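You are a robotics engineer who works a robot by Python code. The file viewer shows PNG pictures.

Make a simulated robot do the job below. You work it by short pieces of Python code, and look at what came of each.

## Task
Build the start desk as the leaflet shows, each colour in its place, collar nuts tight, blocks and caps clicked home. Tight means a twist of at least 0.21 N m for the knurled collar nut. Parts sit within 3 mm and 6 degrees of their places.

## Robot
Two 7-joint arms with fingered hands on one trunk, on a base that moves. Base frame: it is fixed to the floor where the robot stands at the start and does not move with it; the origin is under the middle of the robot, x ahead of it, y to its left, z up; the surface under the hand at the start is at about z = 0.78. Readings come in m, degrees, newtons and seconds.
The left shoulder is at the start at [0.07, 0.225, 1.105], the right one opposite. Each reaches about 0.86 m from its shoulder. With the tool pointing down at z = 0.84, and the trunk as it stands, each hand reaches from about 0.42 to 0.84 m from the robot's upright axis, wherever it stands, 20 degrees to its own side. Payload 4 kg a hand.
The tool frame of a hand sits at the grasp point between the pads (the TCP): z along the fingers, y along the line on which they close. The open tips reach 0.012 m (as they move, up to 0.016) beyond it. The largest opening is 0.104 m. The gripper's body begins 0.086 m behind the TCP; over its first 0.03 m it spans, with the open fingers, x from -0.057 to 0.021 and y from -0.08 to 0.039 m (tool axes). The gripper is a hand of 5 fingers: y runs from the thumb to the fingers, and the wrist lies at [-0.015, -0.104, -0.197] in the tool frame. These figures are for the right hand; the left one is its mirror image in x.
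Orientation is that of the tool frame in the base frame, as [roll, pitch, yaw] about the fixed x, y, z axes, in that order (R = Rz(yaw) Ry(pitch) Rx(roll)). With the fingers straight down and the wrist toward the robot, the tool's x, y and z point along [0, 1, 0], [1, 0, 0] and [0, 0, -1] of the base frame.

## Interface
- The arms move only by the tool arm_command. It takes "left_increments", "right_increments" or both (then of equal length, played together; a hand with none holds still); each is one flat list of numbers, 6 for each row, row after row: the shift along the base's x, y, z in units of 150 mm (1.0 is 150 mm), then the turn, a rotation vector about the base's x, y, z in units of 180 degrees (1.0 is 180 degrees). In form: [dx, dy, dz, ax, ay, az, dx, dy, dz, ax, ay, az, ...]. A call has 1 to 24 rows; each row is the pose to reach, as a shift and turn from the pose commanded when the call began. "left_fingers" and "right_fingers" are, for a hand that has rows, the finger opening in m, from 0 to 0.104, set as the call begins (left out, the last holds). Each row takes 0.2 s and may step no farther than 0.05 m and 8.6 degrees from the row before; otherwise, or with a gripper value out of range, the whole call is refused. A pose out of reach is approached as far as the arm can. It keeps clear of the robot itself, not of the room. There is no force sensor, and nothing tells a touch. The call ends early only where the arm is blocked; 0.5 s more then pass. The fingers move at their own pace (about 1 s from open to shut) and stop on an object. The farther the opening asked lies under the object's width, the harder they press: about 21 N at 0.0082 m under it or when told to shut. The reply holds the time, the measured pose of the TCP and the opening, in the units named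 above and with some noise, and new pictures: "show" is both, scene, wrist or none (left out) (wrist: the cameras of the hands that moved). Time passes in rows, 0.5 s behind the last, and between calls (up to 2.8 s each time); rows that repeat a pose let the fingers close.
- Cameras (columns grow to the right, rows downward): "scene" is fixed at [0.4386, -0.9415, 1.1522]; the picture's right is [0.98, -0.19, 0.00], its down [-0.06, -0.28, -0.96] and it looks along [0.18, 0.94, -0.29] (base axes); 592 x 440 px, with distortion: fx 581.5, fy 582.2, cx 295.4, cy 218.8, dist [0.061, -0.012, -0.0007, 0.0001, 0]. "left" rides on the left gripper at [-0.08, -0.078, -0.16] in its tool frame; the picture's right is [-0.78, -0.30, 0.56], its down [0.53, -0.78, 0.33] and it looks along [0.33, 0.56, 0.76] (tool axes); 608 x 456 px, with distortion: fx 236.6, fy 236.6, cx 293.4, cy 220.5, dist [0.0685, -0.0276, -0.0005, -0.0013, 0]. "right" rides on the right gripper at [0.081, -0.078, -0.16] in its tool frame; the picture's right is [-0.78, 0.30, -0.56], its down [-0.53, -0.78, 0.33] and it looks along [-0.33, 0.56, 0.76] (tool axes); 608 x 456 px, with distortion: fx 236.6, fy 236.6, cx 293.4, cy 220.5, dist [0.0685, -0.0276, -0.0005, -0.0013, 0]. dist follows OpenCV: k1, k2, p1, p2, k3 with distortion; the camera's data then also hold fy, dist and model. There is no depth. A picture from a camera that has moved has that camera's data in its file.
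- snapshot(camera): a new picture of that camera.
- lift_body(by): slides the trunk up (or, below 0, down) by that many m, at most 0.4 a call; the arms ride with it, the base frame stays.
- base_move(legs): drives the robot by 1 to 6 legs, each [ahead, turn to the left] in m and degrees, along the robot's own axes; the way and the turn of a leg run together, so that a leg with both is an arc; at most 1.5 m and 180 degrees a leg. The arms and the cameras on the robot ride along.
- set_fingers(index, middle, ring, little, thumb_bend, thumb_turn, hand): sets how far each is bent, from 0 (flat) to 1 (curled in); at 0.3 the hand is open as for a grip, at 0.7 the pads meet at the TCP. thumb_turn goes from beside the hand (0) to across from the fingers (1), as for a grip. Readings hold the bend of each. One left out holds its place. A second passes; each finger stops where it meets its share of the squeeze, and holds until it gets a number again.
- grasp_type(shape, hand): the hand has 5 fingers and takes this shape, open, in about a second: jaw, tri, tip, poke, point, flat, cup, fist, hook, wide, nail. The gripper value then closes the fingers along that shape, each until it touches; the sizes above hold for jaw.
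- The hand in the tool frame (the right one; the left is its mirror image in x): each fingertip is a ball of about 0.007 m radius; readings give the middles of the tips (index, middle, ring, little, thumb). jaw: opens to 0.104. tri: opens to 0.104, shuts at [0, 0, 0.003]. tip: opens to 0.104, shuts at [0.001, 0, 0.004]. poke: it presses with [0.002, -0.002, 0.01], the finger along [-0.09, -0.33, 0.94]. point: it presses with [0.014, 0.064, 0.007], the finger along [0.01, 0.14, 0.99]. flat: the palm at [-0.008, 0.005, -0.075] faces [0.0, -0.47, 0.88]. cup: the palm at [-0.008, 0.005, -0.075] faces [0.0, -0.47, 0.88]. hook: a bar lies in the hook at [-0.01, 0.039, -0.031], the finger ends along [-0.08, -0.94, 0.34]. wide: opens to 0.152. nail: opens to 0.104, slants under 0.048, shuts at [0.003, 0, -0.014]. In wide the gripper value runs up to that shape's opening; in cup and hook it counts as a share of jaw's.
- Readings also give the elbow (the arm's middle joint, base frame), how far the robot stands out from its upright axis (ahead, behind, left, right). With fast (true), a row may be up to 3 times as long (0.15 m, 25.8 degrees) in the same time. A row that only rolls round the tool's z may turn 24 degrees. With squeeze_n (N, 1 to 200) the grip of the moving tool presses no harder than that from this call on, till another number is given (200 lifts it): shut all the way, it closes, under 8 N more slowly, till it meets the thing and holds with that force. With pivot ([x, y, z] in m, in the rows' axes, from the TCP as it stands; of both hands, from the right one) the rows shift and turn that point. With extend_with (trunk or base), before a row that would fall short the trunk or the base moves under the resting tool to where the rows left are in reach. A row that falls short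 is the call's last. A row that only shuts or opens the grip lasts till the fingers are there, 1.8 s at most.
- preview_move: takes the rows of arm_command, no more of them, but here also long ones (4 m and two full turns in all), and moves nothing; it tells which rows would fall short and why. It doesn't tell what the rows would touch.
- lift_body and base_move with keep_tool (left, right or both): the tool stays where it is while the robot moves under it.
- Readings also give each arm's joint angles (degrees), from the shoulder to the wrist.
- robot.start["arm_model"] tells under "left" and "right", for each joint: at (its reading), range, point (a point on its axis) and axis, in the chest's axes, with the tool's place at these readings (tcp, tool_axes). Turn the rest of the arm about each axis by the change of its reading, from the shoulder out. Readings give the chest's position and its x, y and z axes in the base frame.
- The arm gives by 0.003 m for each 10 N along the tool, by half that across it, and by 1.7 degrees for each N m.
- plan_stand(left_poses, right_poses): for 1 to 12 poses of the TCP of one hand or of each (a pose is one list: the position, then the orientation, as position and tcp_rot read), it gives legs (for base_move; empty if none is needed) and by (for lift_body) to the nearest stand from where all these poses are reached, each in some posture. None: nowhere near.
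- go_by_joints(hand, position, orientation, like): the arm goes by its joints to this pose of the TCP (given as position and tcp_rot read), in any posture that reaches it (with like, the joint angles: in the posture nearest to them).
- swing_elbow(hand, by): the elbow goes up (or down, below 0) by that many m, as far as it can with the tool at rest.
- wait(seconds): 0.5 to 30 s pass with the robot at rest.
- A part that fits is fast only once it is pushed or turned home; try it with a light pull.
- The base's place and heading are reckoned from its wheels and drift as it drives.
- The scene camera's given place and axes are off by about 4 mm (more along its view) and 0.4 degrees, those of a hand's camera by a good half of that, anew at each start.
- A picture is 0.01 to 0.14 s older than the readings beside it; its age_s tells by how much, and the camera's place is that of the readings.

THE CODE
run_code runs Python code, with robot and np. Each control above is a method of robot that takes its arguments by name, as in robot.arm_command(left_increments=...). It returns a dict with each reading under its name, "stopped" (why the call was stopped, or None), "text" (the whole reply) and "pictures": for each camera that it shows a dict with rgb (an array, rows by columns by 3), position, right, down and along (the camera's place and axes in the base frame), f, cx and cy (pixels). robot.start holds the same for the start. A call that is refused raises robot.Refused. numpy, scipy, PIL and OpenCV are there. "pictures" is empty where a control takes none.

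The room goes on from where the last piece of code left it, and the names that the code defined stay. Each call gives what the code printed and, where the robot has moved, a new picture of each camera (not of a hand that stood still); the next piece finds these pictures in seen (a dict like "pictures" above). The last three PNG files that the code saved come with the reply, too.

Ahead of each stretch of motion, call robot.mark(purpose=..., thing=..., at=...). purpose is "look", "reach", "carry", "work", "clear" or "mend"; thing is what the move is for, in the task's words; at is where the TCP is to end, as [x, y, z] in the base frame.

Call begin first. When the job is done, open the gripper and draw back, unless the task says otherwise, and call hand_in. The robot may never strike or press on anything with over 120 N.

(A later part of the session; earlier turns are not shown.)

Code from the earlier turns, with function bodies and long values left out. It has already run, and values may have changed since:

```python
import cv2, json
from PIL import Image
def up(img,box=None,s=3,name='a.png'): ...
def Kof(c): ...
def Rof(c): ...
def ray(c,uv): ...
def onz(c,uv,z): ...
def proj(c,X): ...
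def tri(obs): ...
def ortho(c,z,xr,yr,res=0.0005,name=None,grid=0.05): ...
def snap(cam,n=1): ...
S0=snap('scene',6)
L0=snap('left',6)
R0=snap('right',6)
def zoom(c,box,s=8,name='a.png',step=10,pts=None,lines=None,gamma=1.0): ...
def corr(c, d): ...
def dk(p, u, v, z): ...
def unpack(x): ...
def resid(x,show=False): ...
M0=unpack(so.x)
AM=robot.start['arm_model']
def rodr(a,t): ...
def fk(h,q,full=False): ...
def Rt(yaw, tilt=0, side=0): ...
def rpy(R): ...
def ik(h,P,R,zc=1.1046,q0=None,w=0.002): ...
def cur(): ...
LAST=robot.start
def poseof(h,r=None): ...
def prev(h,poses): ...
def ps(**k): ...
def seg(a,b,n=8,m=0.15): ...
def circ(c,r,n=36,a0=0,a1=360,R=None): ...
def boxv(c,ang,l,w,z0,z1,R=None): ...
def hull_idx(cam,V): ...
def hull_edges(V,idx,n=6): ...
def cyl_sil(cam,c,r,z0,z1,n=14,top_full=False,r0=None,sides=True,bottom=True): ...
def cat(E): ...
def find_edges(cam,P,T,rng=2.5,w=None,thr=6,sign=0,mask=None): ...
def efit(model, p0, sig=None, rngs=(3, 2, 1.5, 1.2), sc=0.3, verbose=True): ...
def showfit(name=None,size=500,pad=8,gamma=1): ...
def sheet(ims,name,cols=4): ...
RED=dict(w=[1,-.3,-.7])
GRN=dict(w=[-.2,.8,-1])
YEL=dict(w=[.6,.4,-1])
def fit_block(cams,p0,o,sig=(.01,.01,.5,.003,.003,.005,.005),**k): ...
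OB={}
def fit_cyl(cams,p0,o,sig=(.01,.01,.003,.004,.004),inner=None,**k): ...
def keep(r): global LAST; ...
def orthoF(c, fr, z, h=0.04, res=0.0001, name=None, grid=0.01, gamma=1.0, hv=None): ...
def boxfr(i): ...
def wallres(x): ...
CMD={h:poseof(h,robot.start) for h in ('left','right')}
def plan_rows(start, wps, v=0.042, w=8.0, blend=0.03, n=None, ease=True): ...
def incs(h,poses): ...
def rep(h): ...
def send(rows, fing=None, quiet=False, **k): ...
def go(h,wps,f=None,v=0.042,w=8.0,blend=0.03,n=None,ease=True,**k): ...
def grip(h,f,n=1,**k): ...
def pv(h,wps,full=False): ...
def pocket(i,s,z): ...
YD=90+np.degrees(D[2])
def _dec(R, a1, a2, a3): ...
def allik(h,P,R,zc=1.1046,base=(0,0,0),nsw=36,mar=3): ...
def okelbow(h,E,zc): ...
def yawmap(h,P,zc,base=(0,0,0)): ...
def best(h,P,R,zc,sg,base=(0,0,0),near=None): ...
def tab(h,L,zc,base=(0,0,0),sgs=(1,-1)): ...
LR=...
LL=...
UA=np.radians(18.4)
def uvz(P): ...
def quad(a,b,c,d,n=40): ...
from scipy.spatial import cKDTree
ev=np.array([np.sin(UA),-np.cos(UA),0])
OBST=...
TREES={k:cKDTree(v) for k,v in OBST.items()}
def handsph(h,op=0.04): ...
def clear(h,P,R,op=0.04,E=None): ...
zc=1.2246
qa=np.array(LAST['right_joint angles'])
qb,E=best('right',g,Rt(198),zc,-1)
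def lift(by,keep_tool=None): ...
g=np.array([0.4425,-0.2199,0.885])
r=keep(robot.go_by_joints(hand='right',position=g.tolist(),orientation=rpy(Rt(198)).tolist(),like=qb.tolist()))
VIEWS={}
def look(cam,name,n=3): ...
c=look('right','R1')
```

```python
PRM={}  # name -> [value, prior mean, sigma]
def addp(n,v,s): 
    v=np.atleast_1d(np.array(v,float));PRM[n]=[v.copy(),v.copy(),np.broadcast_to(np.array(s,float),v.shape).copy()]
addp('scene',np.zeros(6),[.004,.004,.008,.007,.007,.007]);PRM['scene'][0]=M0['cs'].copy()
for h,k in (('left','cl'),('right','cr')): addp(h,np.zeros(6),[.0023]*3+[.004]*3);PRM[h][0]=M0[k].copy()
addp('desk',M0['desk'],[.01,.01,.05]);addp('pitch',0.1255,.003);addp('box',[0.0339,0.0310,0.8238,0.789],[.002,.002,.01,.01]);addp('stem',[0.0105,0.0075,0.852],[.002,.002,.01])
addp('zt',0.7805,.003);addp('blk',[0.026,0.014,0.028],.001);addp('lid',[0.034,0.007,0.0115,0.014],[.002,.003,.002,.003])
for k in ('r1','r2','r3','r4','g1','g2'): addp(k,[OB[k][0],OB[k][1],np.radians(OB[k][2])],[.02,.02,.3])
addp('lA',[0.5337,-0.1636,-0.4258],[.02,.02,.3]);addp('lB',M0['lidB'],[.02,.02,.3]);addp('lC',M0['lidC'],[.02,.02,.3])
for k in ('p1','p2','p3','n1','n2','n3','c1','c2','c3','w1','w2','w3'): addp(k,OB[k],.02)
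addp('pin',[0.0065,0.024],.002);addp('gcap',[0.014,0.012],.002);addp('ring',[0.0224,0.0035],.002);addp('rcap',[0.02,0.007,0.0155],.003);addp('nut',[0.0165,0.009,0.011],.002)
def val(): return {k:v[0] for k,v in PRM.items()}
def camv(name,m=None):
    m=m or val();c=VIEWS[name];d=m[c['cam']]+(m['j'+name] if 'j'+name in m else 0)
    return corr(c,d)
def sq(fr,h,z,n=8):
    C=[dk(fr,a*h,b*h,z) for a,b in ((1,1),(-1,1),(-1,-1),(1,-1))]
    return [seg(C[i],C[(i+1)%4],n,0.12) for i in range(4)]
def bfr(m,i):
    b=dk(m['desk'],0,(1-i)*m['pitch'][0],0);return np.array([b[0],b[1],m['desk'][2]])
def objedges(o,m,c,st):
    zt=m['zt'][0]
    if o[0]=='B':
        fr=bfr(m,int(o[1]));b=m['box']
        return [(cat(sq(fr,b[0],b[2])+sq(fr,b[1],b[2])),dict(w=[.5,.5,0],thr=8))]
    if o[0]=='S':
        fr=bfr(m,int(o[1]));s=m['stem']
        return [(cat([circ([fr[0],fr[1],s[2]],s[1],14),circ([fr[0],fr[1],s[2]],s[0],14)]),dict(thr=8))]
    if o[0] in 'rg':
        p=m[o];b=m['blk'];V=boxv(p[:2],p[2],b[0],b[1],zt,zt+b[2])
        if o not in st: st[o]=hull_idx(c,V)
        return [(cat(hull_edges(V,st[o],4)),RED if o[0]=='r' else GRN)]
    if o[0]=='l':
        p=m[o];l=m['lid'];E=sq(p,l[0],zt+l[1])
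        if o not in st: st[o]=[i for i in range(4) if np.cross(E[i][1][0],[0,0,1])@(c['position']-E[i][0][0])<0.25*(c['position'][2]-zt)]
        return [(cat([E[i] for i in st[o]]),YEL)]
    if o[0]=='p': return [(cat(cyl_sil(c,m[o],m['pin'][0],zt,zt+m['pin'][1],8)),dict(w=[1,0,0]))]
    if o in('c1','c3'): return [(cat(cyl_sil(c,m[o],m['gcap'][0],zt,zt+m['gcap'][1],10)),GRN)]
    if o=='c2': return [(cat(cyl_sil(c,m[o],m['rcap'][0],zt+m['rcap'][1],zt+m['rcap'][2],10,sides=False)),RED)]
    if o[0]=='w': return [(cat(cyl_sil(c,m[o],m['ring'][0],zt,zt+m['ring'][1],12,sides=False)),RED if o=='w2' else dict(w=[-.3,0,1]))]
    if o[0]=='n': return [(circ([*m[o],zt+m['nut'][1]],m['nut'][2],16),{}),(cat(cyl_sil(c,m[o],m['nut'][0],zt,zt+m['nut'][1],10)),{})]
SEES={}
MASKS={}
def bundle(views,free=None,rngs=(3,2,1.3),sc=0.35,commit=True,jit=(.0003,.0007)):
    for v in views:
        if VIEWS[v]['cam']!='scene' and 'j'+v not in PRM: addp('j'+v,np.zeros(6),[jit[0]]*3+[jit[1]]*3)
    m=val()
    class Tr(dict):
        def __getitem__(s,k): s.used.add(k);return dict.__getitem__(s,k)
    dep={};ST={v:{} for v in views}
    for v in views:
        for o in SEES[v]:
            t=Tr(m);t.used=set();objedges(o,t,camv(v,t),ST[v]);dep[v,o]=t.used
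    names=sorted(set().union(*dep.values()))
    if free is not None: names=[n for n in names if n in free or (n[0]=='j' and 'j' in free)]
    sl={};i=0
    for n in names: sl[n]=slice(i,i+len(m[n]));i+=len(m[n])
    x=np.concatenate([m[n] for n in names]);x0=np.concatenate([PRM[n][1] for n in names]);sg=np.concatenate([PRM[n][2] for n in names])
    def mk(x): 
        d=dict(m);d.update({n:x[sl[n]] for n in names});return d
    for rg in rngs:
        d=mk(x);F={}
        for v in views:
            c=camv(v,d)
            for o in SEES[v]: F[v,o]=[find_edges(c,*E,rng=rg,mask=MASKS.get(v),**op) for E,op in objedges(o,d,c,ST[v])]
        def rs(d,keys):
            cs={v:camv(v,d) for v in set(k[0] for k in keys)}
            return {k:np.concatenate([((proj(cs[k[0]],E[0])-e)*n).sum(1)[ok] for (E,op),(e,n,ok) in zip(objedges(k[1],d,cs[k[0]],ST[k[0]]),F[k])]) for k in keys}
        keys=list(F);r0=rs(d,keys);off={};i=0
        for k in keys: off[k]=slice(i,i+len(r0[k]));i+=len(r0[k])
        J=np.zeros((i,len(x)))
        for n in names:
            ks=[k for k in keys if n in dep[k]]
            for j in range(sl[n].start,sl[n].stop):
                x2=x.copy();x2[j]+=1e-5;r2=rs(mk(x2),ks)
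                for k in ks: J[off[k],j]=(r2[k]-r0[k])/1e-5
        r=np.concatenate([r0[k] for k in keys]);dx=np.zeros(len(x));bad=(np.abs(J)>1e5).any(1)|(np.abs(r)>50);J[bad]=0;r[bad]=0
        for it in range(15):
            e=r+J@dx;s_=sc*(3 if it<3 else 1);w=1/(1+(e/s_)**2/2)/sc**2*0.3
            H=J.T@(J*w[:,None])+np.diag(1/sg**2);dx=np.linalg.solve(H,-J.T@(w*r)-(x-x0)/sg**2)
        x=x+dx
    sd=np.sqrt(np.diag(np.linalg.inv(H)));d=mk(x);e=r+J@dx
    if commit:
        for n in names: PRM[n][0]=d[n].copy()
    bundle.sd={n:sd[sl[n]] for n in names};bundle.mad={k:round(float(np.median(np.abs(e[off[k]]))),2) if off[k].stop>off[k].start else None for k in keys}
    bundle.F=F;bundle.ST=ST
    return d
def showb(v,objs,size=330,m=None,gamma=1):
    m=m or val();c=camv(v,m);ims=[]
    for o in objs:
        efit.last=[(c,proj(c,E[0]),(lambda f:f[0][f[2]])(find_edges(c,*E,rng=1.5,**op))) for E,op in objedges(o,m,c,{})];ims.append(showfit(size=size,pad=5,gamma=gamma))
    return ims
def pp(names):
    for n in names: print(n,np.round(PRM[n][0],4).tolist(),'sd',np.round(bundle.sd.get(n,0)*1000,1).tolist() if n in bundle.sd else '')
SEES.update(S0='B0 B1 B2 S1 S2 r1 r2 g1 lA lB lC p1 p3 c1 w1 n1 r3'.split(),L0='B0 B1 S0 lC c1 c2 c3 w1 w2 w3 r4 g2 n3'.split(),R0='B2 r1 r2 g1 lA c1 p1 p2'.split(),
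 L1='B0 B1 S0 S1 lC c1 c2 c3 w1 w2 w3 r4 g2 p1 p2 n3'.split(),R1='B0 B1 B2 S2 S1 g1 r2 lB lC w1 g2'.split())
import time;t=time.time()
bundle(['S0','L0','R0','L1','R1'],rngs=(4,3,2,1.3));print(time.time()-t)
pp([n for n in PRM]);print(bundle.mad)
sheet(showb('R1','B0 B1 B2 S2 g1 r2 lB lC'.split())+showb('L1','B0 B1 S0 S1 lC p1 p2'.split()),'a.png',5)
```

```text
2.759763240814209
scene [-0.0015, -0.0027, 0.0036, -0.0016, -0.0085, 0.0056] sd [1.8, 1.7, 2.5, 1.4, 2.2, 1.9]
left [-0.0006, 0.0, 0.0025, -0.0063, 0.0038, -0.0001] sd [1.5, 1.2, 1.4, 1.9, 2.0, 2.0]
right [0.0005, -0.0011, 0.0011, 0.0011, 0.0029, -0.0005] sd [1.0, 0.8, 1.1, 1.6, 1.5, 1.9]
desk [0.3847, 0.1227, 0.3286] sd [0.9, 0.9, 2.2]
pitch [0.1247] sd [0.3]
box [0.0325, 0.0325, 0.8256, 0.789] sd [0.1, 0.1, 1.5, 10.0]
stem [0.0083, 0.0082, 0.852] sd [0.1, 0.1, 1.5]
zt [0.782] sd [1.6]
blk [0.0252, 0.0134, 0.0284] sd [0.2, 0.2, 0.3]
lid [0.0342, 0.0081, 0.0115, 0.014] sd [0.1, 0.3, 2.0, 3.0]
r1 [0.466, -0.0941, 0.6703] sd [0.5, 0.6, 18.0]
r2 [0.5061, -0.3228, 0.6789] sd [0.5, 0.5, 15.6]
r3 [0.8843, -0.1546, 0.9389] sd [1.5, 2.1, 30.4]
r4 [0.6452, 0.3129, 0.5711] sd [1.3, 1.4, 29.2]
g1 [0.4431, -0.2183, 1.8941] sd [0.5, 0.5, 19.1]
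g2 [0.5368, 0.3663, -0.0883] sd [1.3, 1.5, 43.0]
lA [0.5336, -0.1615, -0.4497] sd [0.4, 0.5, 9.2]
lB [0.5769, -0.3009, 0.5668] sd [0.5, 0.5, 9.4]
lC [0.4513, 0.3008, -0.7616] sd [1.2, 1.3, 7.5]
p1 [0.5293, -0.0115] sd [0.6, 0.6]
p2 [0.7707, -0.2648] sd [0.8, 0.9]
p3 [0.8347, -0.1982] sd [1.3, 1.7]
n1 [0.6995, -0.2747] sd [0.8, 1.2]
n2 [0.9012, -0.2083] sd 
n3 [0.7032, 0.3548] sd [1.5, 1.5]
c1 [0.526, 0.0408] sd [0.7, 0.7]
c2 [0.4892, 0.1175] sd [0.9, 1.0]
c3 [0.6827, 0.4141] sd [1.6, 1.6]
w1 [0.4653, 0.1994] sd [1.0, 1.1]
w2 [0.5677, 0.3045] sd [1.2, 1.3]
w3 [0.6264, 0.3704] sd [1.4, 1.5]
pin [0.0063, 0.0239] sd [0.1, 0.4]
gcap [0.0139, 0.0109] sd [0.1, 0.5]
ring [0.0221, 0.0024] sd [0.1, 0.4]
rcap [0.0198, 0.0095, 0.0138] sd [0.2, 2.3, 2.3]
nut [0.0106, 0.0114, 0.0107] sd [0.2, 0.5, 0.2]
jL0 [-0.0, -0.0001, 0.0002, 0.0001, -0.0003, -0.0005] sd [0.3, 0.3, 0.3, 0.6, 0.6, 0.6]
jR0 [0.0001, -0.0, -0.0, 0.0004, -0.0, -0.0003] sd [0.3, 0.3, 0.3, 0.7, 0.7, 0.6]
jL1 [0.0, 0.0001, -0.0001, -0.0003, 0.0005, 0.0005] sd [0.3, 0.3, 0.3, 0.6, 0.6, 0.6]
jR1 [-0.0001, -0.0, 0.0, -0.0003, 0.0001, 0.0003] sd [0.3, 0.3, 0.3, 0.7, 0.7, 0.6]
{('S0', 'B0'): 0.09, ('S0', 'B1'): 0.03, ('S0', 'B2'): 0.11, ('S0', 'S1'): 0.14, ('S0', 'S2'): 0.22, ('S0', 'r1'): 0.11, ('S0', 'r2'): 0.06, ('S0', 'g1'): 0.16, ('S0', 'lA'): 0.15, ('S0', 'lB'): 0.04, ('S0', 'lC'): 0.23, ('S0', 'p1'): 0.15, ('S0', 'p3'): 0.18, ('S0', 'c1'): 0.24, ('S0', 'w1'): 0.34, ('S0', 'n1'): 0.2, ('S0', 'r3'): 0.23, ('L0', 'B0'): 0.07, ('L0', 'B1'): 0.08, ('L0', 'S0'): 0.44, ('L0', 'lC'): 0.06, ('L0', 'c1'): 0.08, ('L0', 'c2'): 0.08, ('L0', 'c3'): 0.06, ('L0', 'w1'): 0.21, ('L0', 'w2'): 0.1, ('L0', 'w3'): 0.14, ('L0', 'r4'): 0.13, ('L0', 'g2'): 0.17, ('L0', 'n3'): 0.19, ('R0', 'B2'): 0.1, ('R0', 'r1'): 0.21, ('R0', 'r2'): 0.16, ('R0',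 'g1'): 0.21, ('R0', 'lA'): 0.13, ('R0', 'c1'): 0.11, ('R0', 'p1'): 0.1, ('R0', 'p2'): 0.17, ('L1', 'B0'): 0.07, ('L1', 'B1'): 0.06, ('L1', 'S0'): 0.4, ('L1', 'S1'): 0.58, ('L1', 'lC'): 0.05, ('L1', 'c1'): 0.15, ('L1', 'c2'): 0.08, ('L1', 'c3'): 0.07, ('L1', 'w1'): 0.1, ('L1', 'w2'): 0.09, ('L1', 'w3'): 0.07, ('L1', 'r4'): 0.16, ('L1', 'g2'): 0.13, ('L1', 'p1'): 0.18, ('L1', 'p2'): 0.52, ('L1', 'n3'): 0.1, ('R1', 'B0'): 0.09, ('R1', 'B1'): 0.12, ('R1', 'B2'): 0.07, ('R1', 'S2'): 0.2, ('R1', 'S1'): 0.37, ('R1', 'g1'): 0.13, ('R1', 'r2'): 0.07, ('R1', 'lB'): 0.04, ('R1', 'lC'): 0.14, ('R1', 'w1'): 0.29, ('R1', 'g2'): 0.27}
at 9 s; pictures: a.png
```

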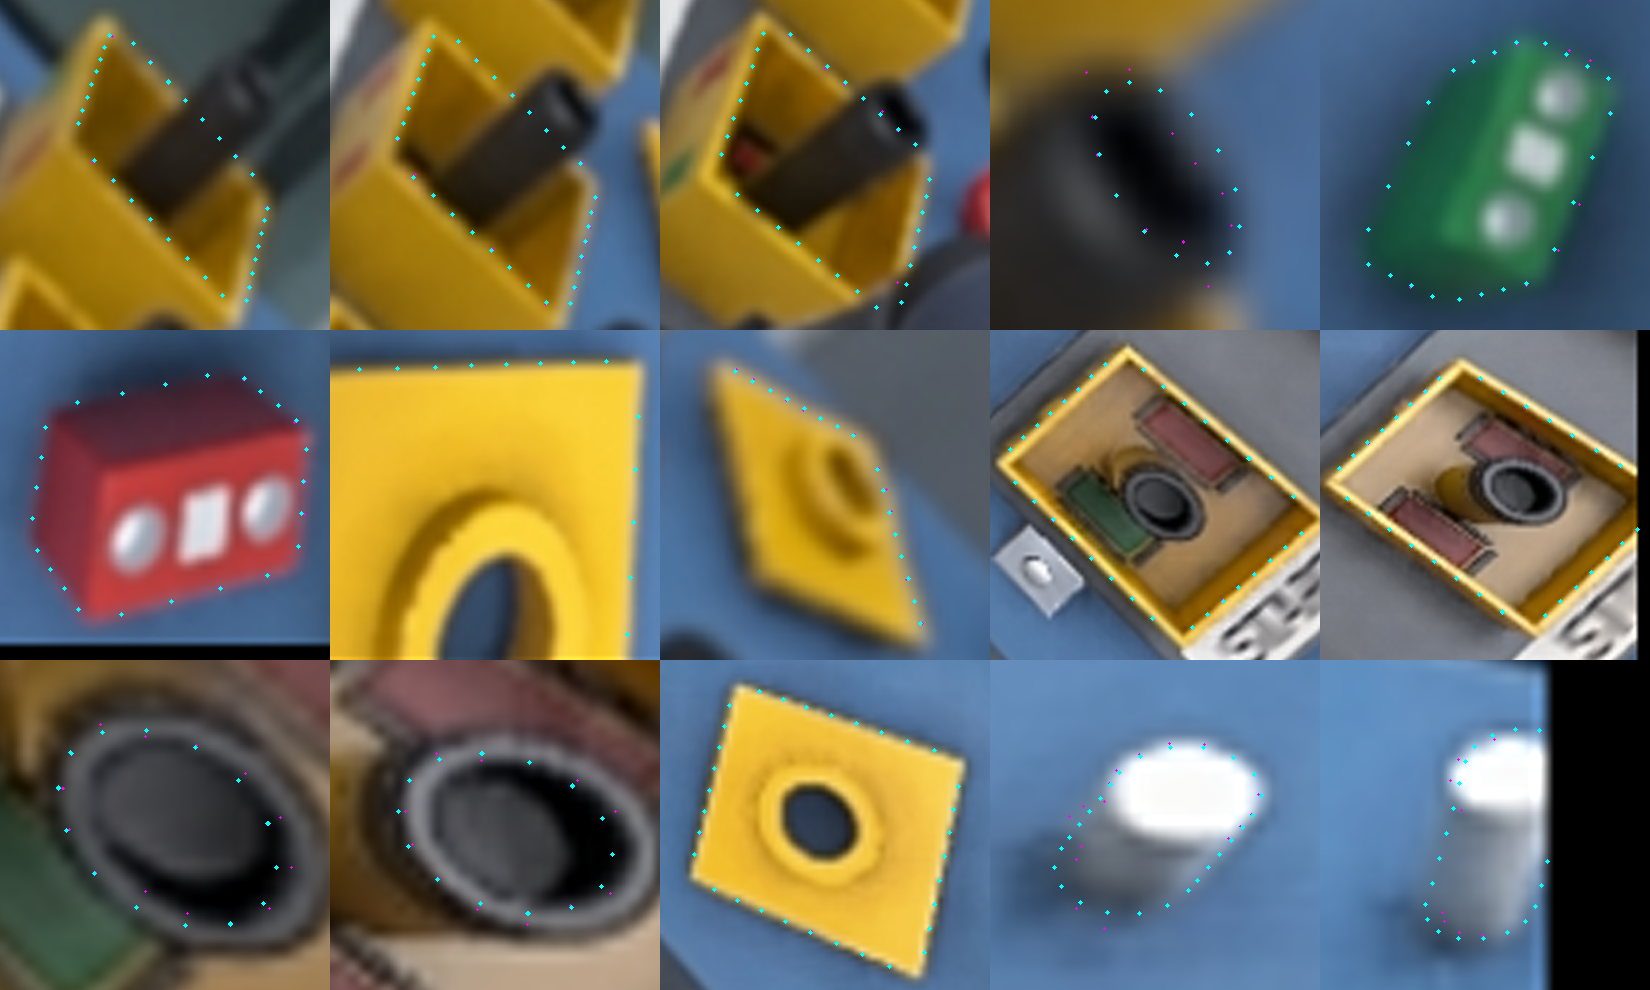

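```python
def pol(o,s): return dict(o,sign=s)
LUM=dict(w=[.33,.34,.33],thr=5)
def objedges(o,m,c,st):
    zt=m['zt'][0]
    if o[0]=='B':
        fr=bfr(m,int(o[1]));b=m['box']
        return [(cat(sq(fr,b[0],b[2])),dict(w=[.5,.5,0],thr=8,sign=1)),(cat(sq(fr,b[1],b[2])),dict(w=[.5,.5,0],thr=8,sign=-1))]
    if o[0]=='S':
        fr=bfr(m,int(o[1]));s=m['stem']
        return [(circ([fr[0],fr[1],s[2]],s[1],16),pol(LUM,-1)),(circ([fr[0],fr[1],s[2]],s[0],16),pol(LUM,1))]
    if o[0] in 'rg':
        p=m[o];b=m['blk'];V=boxv(p[:2],p[2],b[0],b[1],zt,zt+b[2])
        if o not in st: st[o]=hull_idx(c,V)
        return [(cat(hull_edges(V,st[o],4)),pol(RED if o[0]=='r' else GRN,-1))]
    if o[0]=='l':
        p=m[o];l=m['lid'];E=sq(p,l[0],zt+l[1])
        if o not in st: st[o]=[i for i in range(4) if np.cross(E[i][1][0],[0,0,1])@(c['position']-E[i][0][0])<0.15*(c['position'][2]-zt)]
        return [(cat([E[i] for i in st[o]]),pol(YEL,1))]
    if o[0]=='p': return [(cat(cyl_sil(c,m[o],m['pin'][0],zt,zt+m['pin'][1],8)),dict(w=[1,0,0],sign=1))]
    if o in('c1','c3'): return [(cat(cyl_sil(c,m[o],m['gcap'][0],zt,zt+m['gcap'][1],10)),pol(GRN,1))]
    if o=='c2': return [(cat(cyl_sil(c,m[o],m['rcap'][0],zt+m['rcap'][1],zt+m['rcap'][2],10,sides=False)),pol(RED,1))]
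    if o[0]=='w': return [(cat(cyl_sil(c,m[o],m['ring'][0],zt,zt+m['ring'][1],12,sides=False)),pol(RED,1) if o=='w2' else dict(w=[-.3,0,1],sign=-1))]
    if o[0]=='n': return [(circ([*m[o],zt+m['nut'][1]],m['nut'][2],16),pol(LUM,-1)),(circ([*m[o],zt+m['nut'][1]],m['nut'][0],16),dict(w=[1,0,-.3],sign=1))]
for n in ('box','stem','nut','n1','n3'): PRM[n][0]=PRM[n][1].copy()
SEES['S0']=[o for o in SEES['S0'] if o[0]!='S'];SEES['R1']=[o for o in SEES['R1'] if o[0]!='S'];SEES['L1'].remove('p2')
bundle(['S0','L0','R0','L1','R1'],rngs=(3,2,1.5,1.3))
pp('scene left right desk pitch box stem zt blk nut g1 r2 n1 n3'.split());print(bundle.mad)
sheet(showb('R1','B1 B2 g1'.split())+showb('L1','B0 B1 S0 S1 n3'.split())+showb('S0',['B2','n1']),'a.png',5)
```

```text
scene [-0.0023, -0.0029, 0.0042, -0.0016, -0.0074, 0.0063] sd [1.9, 1.8, 2.7, 1.5, 2.2, 2.1]
left [0.0004, 0.0006, 0.0016, -0.0038, 0.0016, -0.0004] sd [1.6, 1.3, 1.4, 2.1, 2.1, 2.1]
right [0.0005, -0.0011, 0.0013, 0.0007, 0.0035, -0.0003] sd [1.0, 0.9, 1.1, 1.7, 1.6, 2.0]
desk [0.3841, 0.1206, 0.3285] sd [0.9, 1.0, 2.2]
pitch [0.1247] sd [0.3]
box [0.0339, 0.031, 0.8254, 0.789] sd [0.1, 0.1, 1.5, 10.0]
stem [0.0096, 0.0078, 0.8521] sd [0.1, 0.1, 1.6]
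zt [0.7824] sd [1.6]
blk [0.0251, 0.0134, 0.0283] sd [0.2, 0.2, 0.3]
nut [0.0161, 0.0086, 0.0108] sd [0.2, 1.8, 0.2]
g1 [0.4433, -0.2182, 1.8936] sd [0.5, 0.5, 19.1]
r2 [0.5061, -0.3226, 0.6774] sd [0.5, 0.5, 15.6]
n1 [0.7013, -0.269] sd [1.5, 3.4]
n3 [0.7055, 0.3551] sd [1.8, 1.6]
{('S0', 'B0'): 0.42, ('S0', 'B1'): 0.38, ('S0', 'B2'): 0.43, ('S0', 'r1'): 0.1, ('S0', 'r2'): 0.06, ('S0', 'g1'): 0.18, ('S0', 'lA'): 0.18, ('S0', 'lB'): 0.06, ('S0', 'lC'): 0.24, ('S0', 'p1'): 0.16, ('S0', 'p3'): 0.16, ('S0', 'c1'): 0.29, ('S0', 'w1'): 0.3, ('S0', 'n1'): 0.17, ('S0', 'r3'): 0.22, ('L0', 'B0'): 0.14, ('L0', 'B1'): 0.27, ('L0', 'S0'): 0.11, ('L0', 'lC'): 0.04, ('L0', 'c1'): 0.07, ('L0', 'c2'): 0.07, ('L0', 'c3'): 0.07, ('L0', 'w1'): 0.21, ('L0', 'w2'): 0.11, ('L0', 'w3'): 0.14, ('L0', 'r4'): 0.14, ('L0', 'g2'): 0.15, ('L0', 'n3'): 0.07, ('R0', 'B2'): 0.11, ('R0', 'r1'): 0.23, ('R0', 'r2'): 0.18, ('R0', 'g1'): 0.17, ('R0', 'lA'): 0.08, ('R0', 'c1'): 0.11, ('R0', 'p1'): 0.09, ('R0', 'p2'): 0.09, ('L1', 'B0'): 0.09, ('L1', 'B1'): 0.1, ('L1', 'S0'): 0.13, ('L1', 'S1'): 0.12, ('L1', 'lC'): 0.04, ('L1', 'c1'): 0.16, ('L1', 'c2'): 0.07, ('L1', 'c3'): 0.08, ('L1', 'w1'): 0.1, ('L1', 'w2'): 0.09, ('L1', 'w3'): 0.06, ('L1', 'r4'): 0.16, ('L1', 'g2'): 0.14, ('L1', 'p1'): 0.14, ('L1', 'n3'): 0.06, ('R1', 'B0'): 0.27, ('R1', 'B1'): 0.45, ('R1', 'B2'): 0.54, ('R1', 'g1'): 0.13, ('R1', 'r2'): 0.08, ('R1', 'lB'): 0.06, ('R1', 'lC'): 0.14, ('R1', 'w1'): 0.27, ('R1', 'g2'): 0.23}
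at 9 s; pictures: a.png
```

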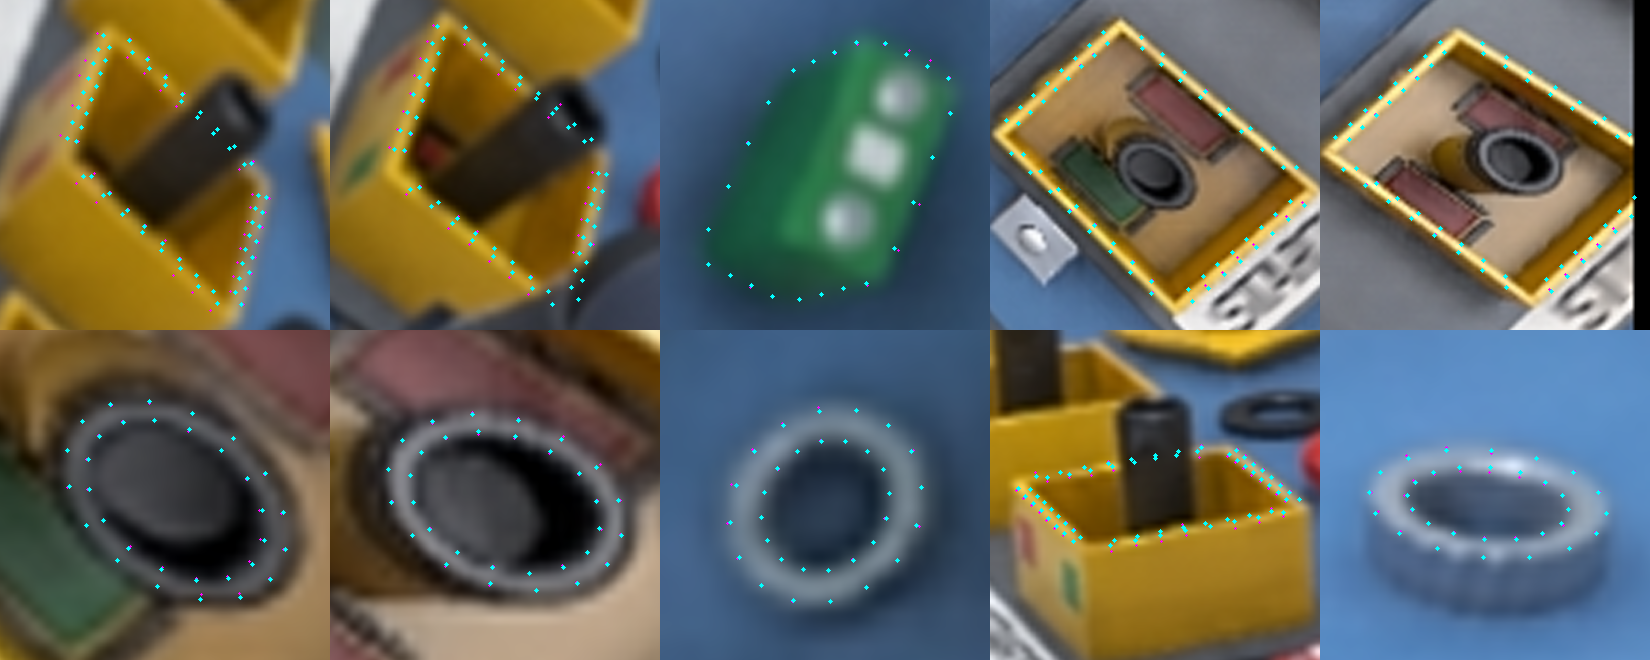

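```python
m=val();g=m['g1'];yaw=90+np.degrees(g[2])
go('right',[([g[0],g[1],0.84],Rt(yaw)),([g[0],g[1],0.8085],Rt(yaw))],f=0.042,v=0.022,blend=0.01)
print(LAST['right_fingertips'],LAST['right_bend'])
c=look('right','R2');s=look('scene','S2')
def tips(h,r=None):
    r=r or LAST;P,R=poseof(h,r);return np.array(r[h+'_fingertips'])@R.T+P
def ball(c,X,r=0.007):
    d=X-c['position'];d/=np.linalg.norm(d);a=np.cross(d,[0,0,1.]);a/=np.linalg.norm(a);b=np.cross(d,a);t=np.linspace(0,2*np.pi,25)[:,None]
    return proj(c,X+r*(np.cos(t)*a+np.sin(t)*b))
def around(c,X,half,size=800,name=None,lines=None,gamma=1,step=10,pts=None):
    u=proj(c,np.array(X,float));return zoom(c,(int(u[0])-half,int(u[1])-half,int(u[0])+half,int(u[1])+half),size/(2*half),name,lines=lines,gamma=gamma,step=step,pts=pts)[:size,:size]
T=tips('right');c=camv('R2');s=camv('S2')
sheet([around(c,T[[0,4]].mean(0),50,lines=[ball(c,T[0]),ball(c,T[4])],gamma=.8),around(s,T[[0,4]].mean(0),40,lines=[ball(s,T[0]),ball(s,T[4])],gamma=.8)],'a.png',2)
```

```text
right t=10.0 P [0.4439, -0.2174, 0.808] rpy [179.9, -0.1, -161.3] err mm [0.6, 0.8, -0.5] deg [0.1, 0.1, 0.2] open 0.0432 q [44, 51, -64, 90, 100, -72, -84] chest 1.226
[[0.0008, 0.027, 0.0043], [-0.0097, -0.004, -0.0472], [-0.0252, -0.0068, -0.0547], [-0.036, -0.0084, -0.0618], [0.0004, -0.0308, 0.0035]] [0.54, 0.93, 0.95, 0.96, 0.54, 1.0]
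at 10 s; pictures: scene, right, a.png
```

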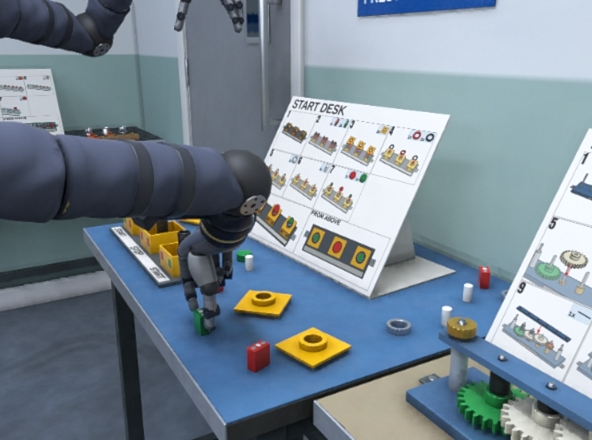

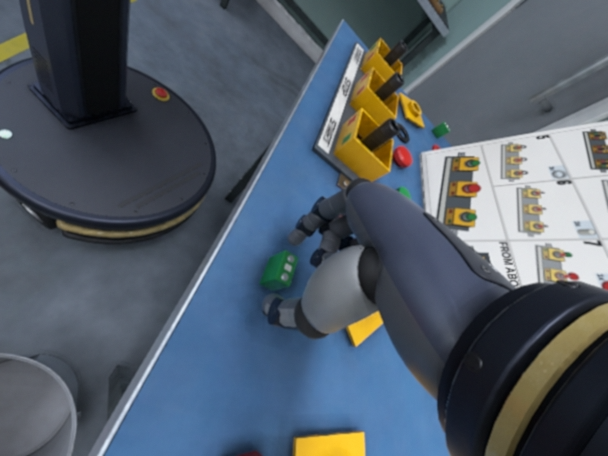

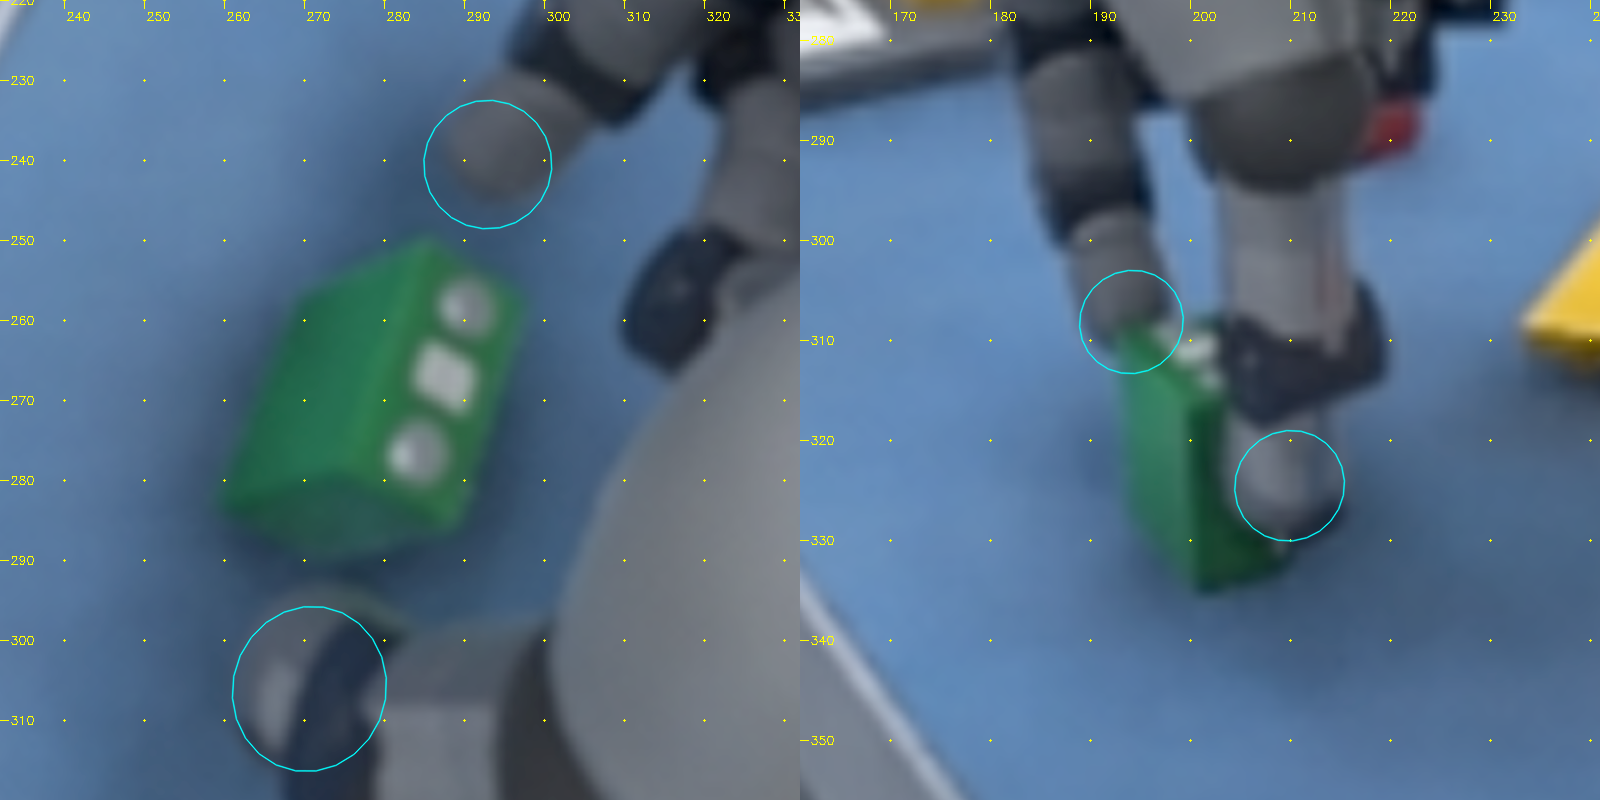

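```python
SEES['R2']='B0 B1 B2 g1 c2 g2'.split()
bundle(['S0','L0','R0','L1','R1','R2']);pp('right desk box zt blk g1'.split())
grip('right',0.0,squeeze_n=18)
print(LAST['right_fingertips'],LAST['right_bend'])
c=look('right','R3')
robot.mark(purpose='carry',thing='green block',at=pocket(2,-1,0.818).tolist())
m=val();D=m['desk'];PITCH=m['pitch'][0];YD=90+np.degrees(D[2])
P0,R0_=CMD['right']
pv('right',[(P0+[0,0,0.06],R0_),(pocket(2,-1,0.885),Rt(YD)),(pocket(2,-1,0.82),Rt(YD))])
T=tips('right');c=camv('R3');
sheet([around(c,T[[0,4]].mean(0),50,lines=[ball(c,T[0],.006),ball(c,T[4],.0075)],gamma=.8)],'a.png',1)
```

```text
right [0.0004, -0.0014, 0.0009, 0.0004, 0.0038, -0.0004] sd [1.0, 0.8, 1.1, 1.5, 1.4, 1.9]
desk [0.3838, 0.121, 0.328] sd [0.9, 0.9, 2.2]
box [0.0343, 0.0308, 0.8251, 0.789] sd [0.1, 0.1, 1.4, 10.0]
zt [0.7821] sd [1.5]
blk [0.0251, 0.0133, 0.0283] sd [0.2, 0.2, 0.3]
g1 [0.4432, -0.2181, 1.8953] sd [0.5, 0.5, 16.5]
right t=11.5 P [0.444, -0.2176, 0.8085] rpy [-180.0, -0.1, -161.3] err mm [0.7, 0.6, 0.0] deg [-0.0, 0.1, 0.2] open 0.0226 q [44, 51, -64, 90, 100, -71, -84] chest 1.226
[[0.0052, 0.0157, 0.0035], [-0.0084, -0.0047, -0.0513], [-0.0248, -0.0068, -0.0603], [-0.0357, -0.0065, -0.0663], [-0.0013, -0.0178, 0.0029]] [0.63, 0.96, 0.98, 0.99, 0.62, 1.0]
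right 7 every row is in reach
at 11 s; pictures: scene, right, a.png
```

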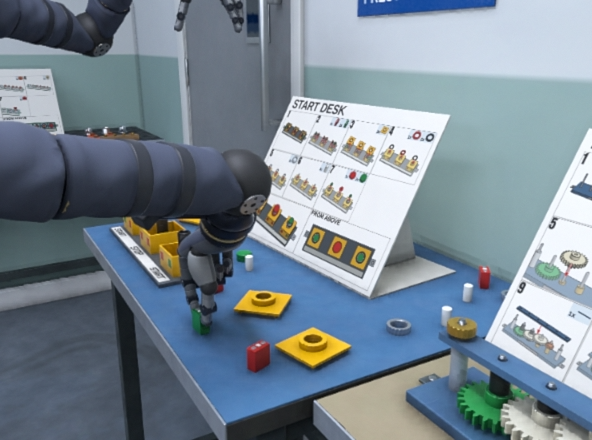

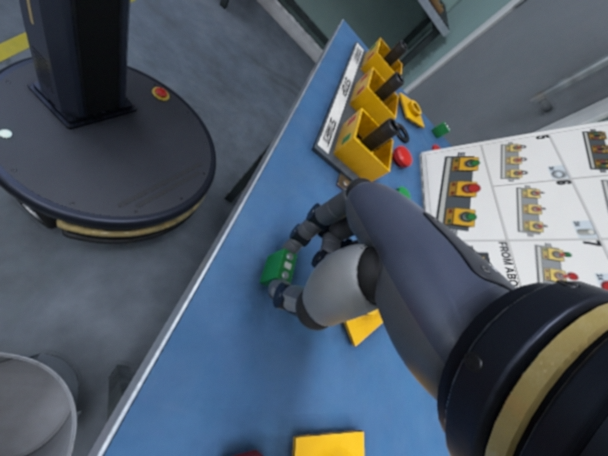

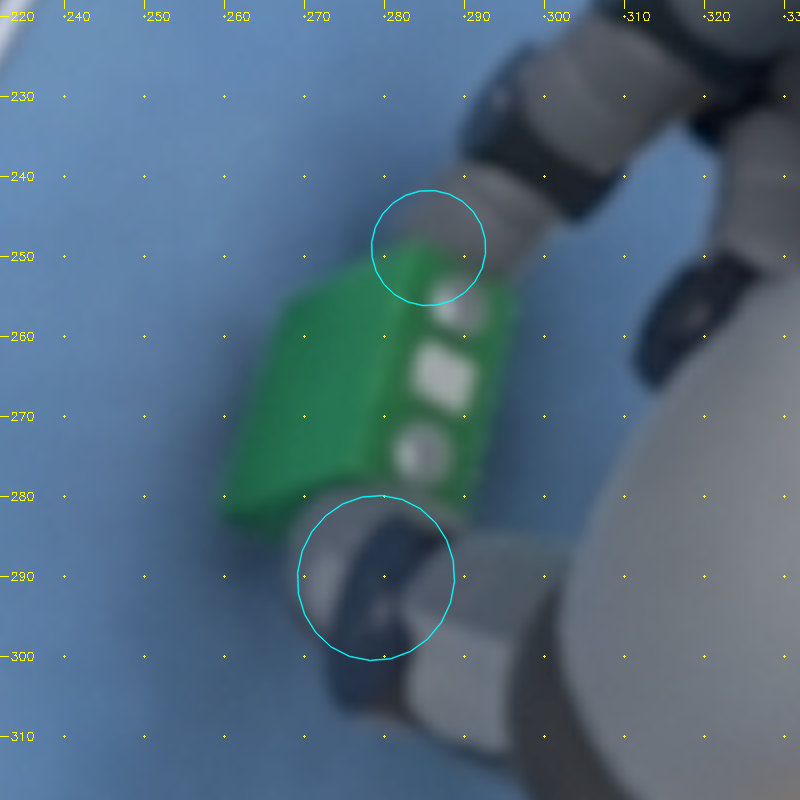

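```python
go('right',[(P0+[0,0,0.05],R0_),(pocket(2,-1,0.885),Rt(YD))],blend=0.03)
print(LAST['right_fingertips'],LAST['right_bend'])
c=look('right','R4');s=look('scene','S4')
T=tips('right');c=camv('R4');s=camv('S4')
sheet([around(c,T[[0,4]].mean(0)-[0,0,0.04],70,gamma=.8),around(s,T[[0,4]].mean(0)-[0,0,0.03],50,gamma=.8)],'a.png',2)
```

```text
right t=14.8 P [0.4294, -0.0178, 0.8855] rpy [179.6, -0.2, 108.7] err mm [-1.4, -0.7, 0.5] deg [0.3, -0.3, -0.1] open 0.0198 q [38, 26, -66, 123, 17, -89, 55] chest 1.225
[[0.0006, 0.0178, 0.0042], [-0.0092, -0.0026, -0.059], [-0.0247, -0.0038, -0.0645], [-0.0366, -0.0048, -0.0705], [0.0002, -0.0184, 0.0034]] [0.62, 1.0, 1.0, 1.0, 0.61, 1.0]
at 15 s; pictures: scene, right, a.png
```

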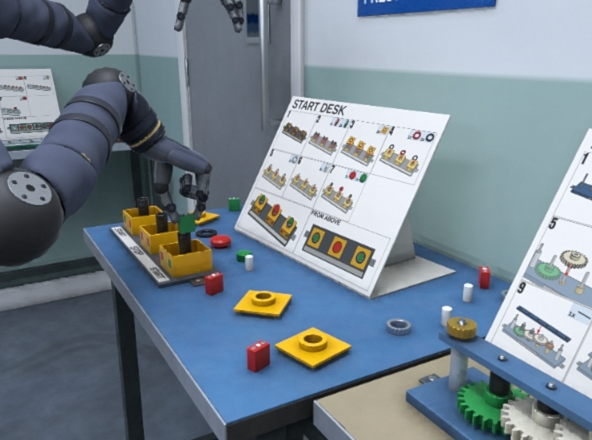

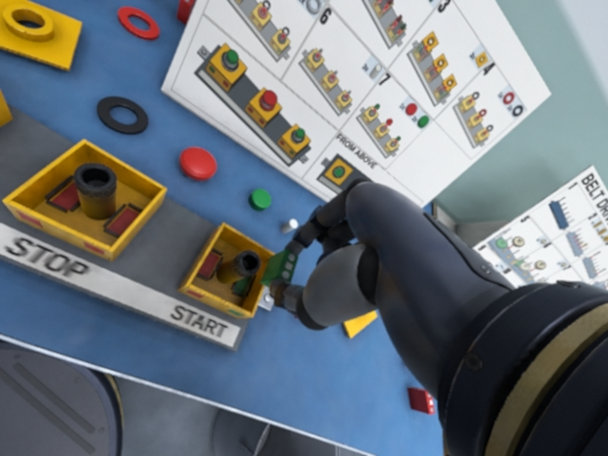

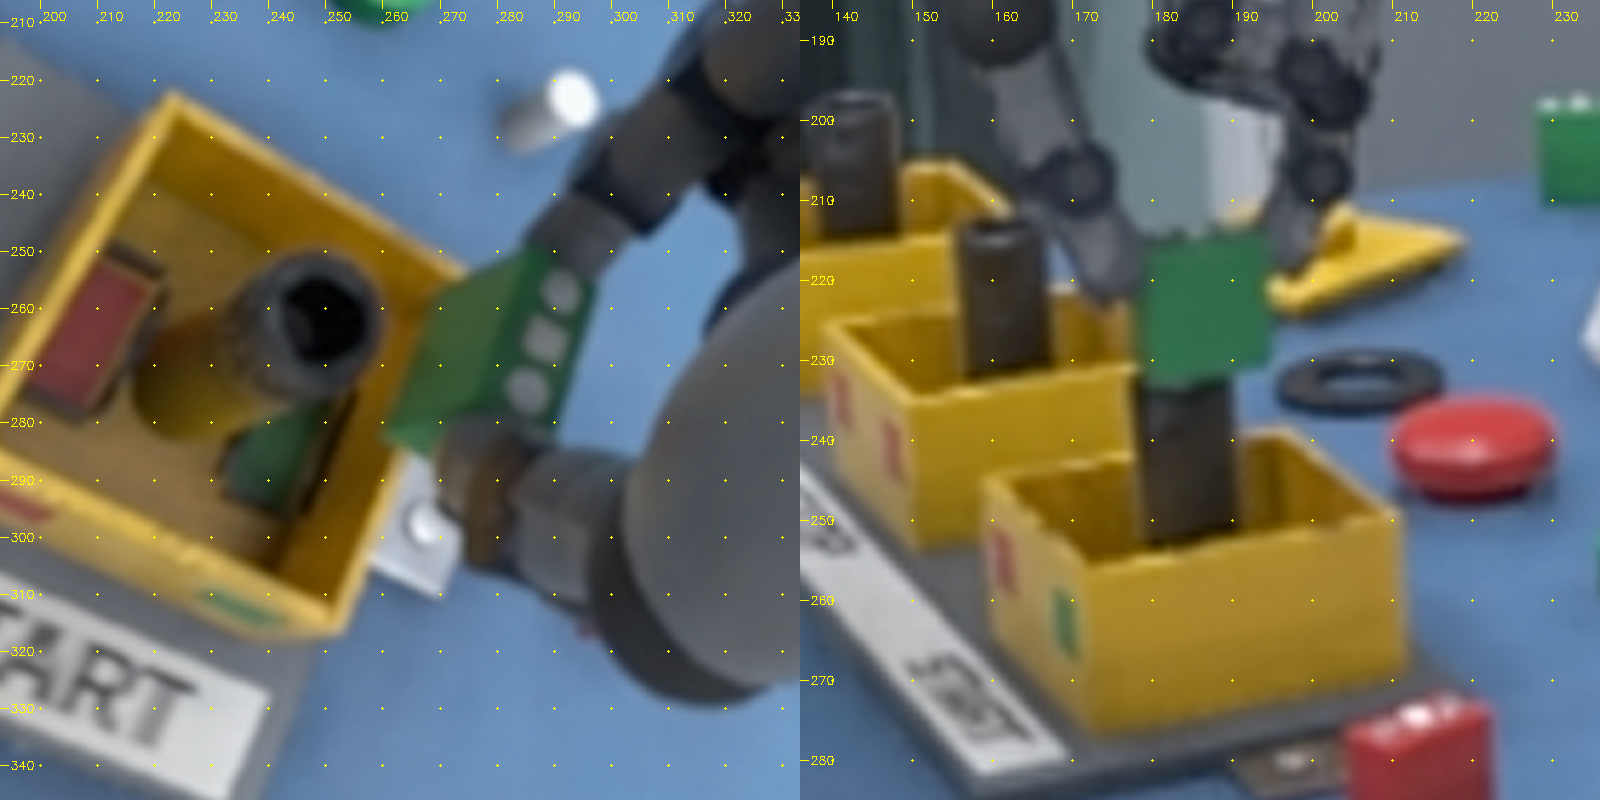

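```python
SEES['R4']='B1 B2 S1 S2 c1 c2 p1 w1 w2 lC r2'.split()
for v in ('L0','R0','L1','R1','R2'): PRM['j'+v][2]=np.array([.0006]*3+[.002]*3)
JIT=(.0006,.002)
bundle(['S0','L0','R0','L1','R1','R2','R4'],jit=JIT);pp('scene left right desk pitch box stem zt blk jR4 jR2 jR1'.split());print({k:v for k,v in bundle.mad.items() if k[0]=='R4'})
m=val();D=m['desk'];PITCH=m['pitch'][0];YD=90+np.degrees(D[2])
def orthoV(c,O,e1,h=0.045,res=0.0001,gamma=1,grid=0.01,z0=None):
    # vertical plane through O along horizontal unit e1
    a=np.arange(-h,h,res);A,Z=np.meshgrid(a,-a);X=np.array(O)+A[...,None]*np.array(e1)+Z[...,None]*np.array([0,0,1.])
    uv=proj(c,X).astype(np.float32);im=cv2.remap(c['rgb'],uv[...,0],uv[...,1],cv2.INTER_CUBIC);im=np.ascontiguousarray((255*(im/255.)**gamma).astype(np.uint8));ov=im.copy()
    for g in np.arange(-np.floor(h/grid),np.floor(h/grid)+1)*grid:
        q=int(round((h-g)/res));col=(0,255,255) if abs(g)<1e-6 else (255,255,255);cv2.line(ov,(0,q),(im.shape[1],q),col,1);cv2.line(ov,(q,0),(q,im.shape[0]),col,1)
    return cv2.addWeighted(ov,0.35,im,0.65,0)
EU=np.array([np.cos(D[2]),np.sin(D[2]),0]);EV=np.array([-np.sin(D[2]),np.cos(D[2]),0])
Image.fromarray(orthoV(camv('S4'),pocket(2,-1,0.885),EU,gamma=.7)).save('b.png')
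c=camv('R4')
sheet([orthoF(c,bfr(m,1),0.792,gamma=.6),orthoF(c,bfr(m,2),0.792,gamma=.6)],'a.png',2)
print(c['position'],c['position']-pocket(1,0,.792),c['position']-pocket(2,0,.792))
zoom(c,(30,150,160,260),10,'c.png',gamma=.6);
```

```text
scene [-0.0027, -0.002, 0.0027, -0.0008, -0.0072, 0.0052] sd [1.9, 1.8, 2.8, 1.4, 2.1, 1.9]
left [0.0003, 0.0024, 0.001, -0.0013, -0.0009, -0.0003] sd [1.5, 1.2, 1.4, 2.2, 2.2, 2.3]
right [0.0005, -0.0021, 0.0007, -0.0002, 0.0027, -0.0003] sd [1.0, 0.8, 1.2, 1.6, 1.5, 1.8]
desk [0.3837, 0.122, 0.3276] sd [0.8, 0.9, 2.1]
pitch [0.1249] sd [0.3]
box [0.0341, 0.0309, 0.8245, 0.789] sd [0.1, 0.1, 1.5, 10.0]
stem [0.0096, 0.0076, 0.8517] sd [0.1, 0.1, 1.5]
zt [0.7817] sd [1.6]
blk [0.0252, 0.0134, 0.0283] sd [0.2, 0.2, 0.3]
jR4 [0.0004, -0.0002, 0.0001, 0.0004, 0.0002, -0.0005] sd [0.5, 0.5, 0.4, 1.3, 1.4, 1.2]
jR2 [-0.0001, 0.0001, -0.0001, -0.0003, -0.0003, 0.0006] sd [0.5, 0.5, 0.5, 1.3, 1.4, 1.3]
jR1 [-0.0003, -0.0, 0.0003, -0.001, 0.0012, 0.0005] sd [0.5, 0.5, 0.4, 1.3, 1.4, 1.3]
{('R4', 'B1'): 0.14, ('R4', 'B2'): 0.14, ('R4', 'S1'): 0.29, ('R4', 'S2'): 0.77, ('R4', 'c1'): 0.11, ('R4', 'c2'): 0.24, ('R4', 'p1'): 0.11, ('R4', 'w1'): 0.11, ('R4', 'w2'): 0.21, ('R4', 'lC'): 0.07, ('R4', 'r2'): 0.21}
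[0.33083467 0.03538655 1.04510524] [-0.05284034 -0.08659802  0.25310524] [-0.09302749  0.03163703  0.25310524]
at 15 s; pictures: b.png, a.png, c.png
```

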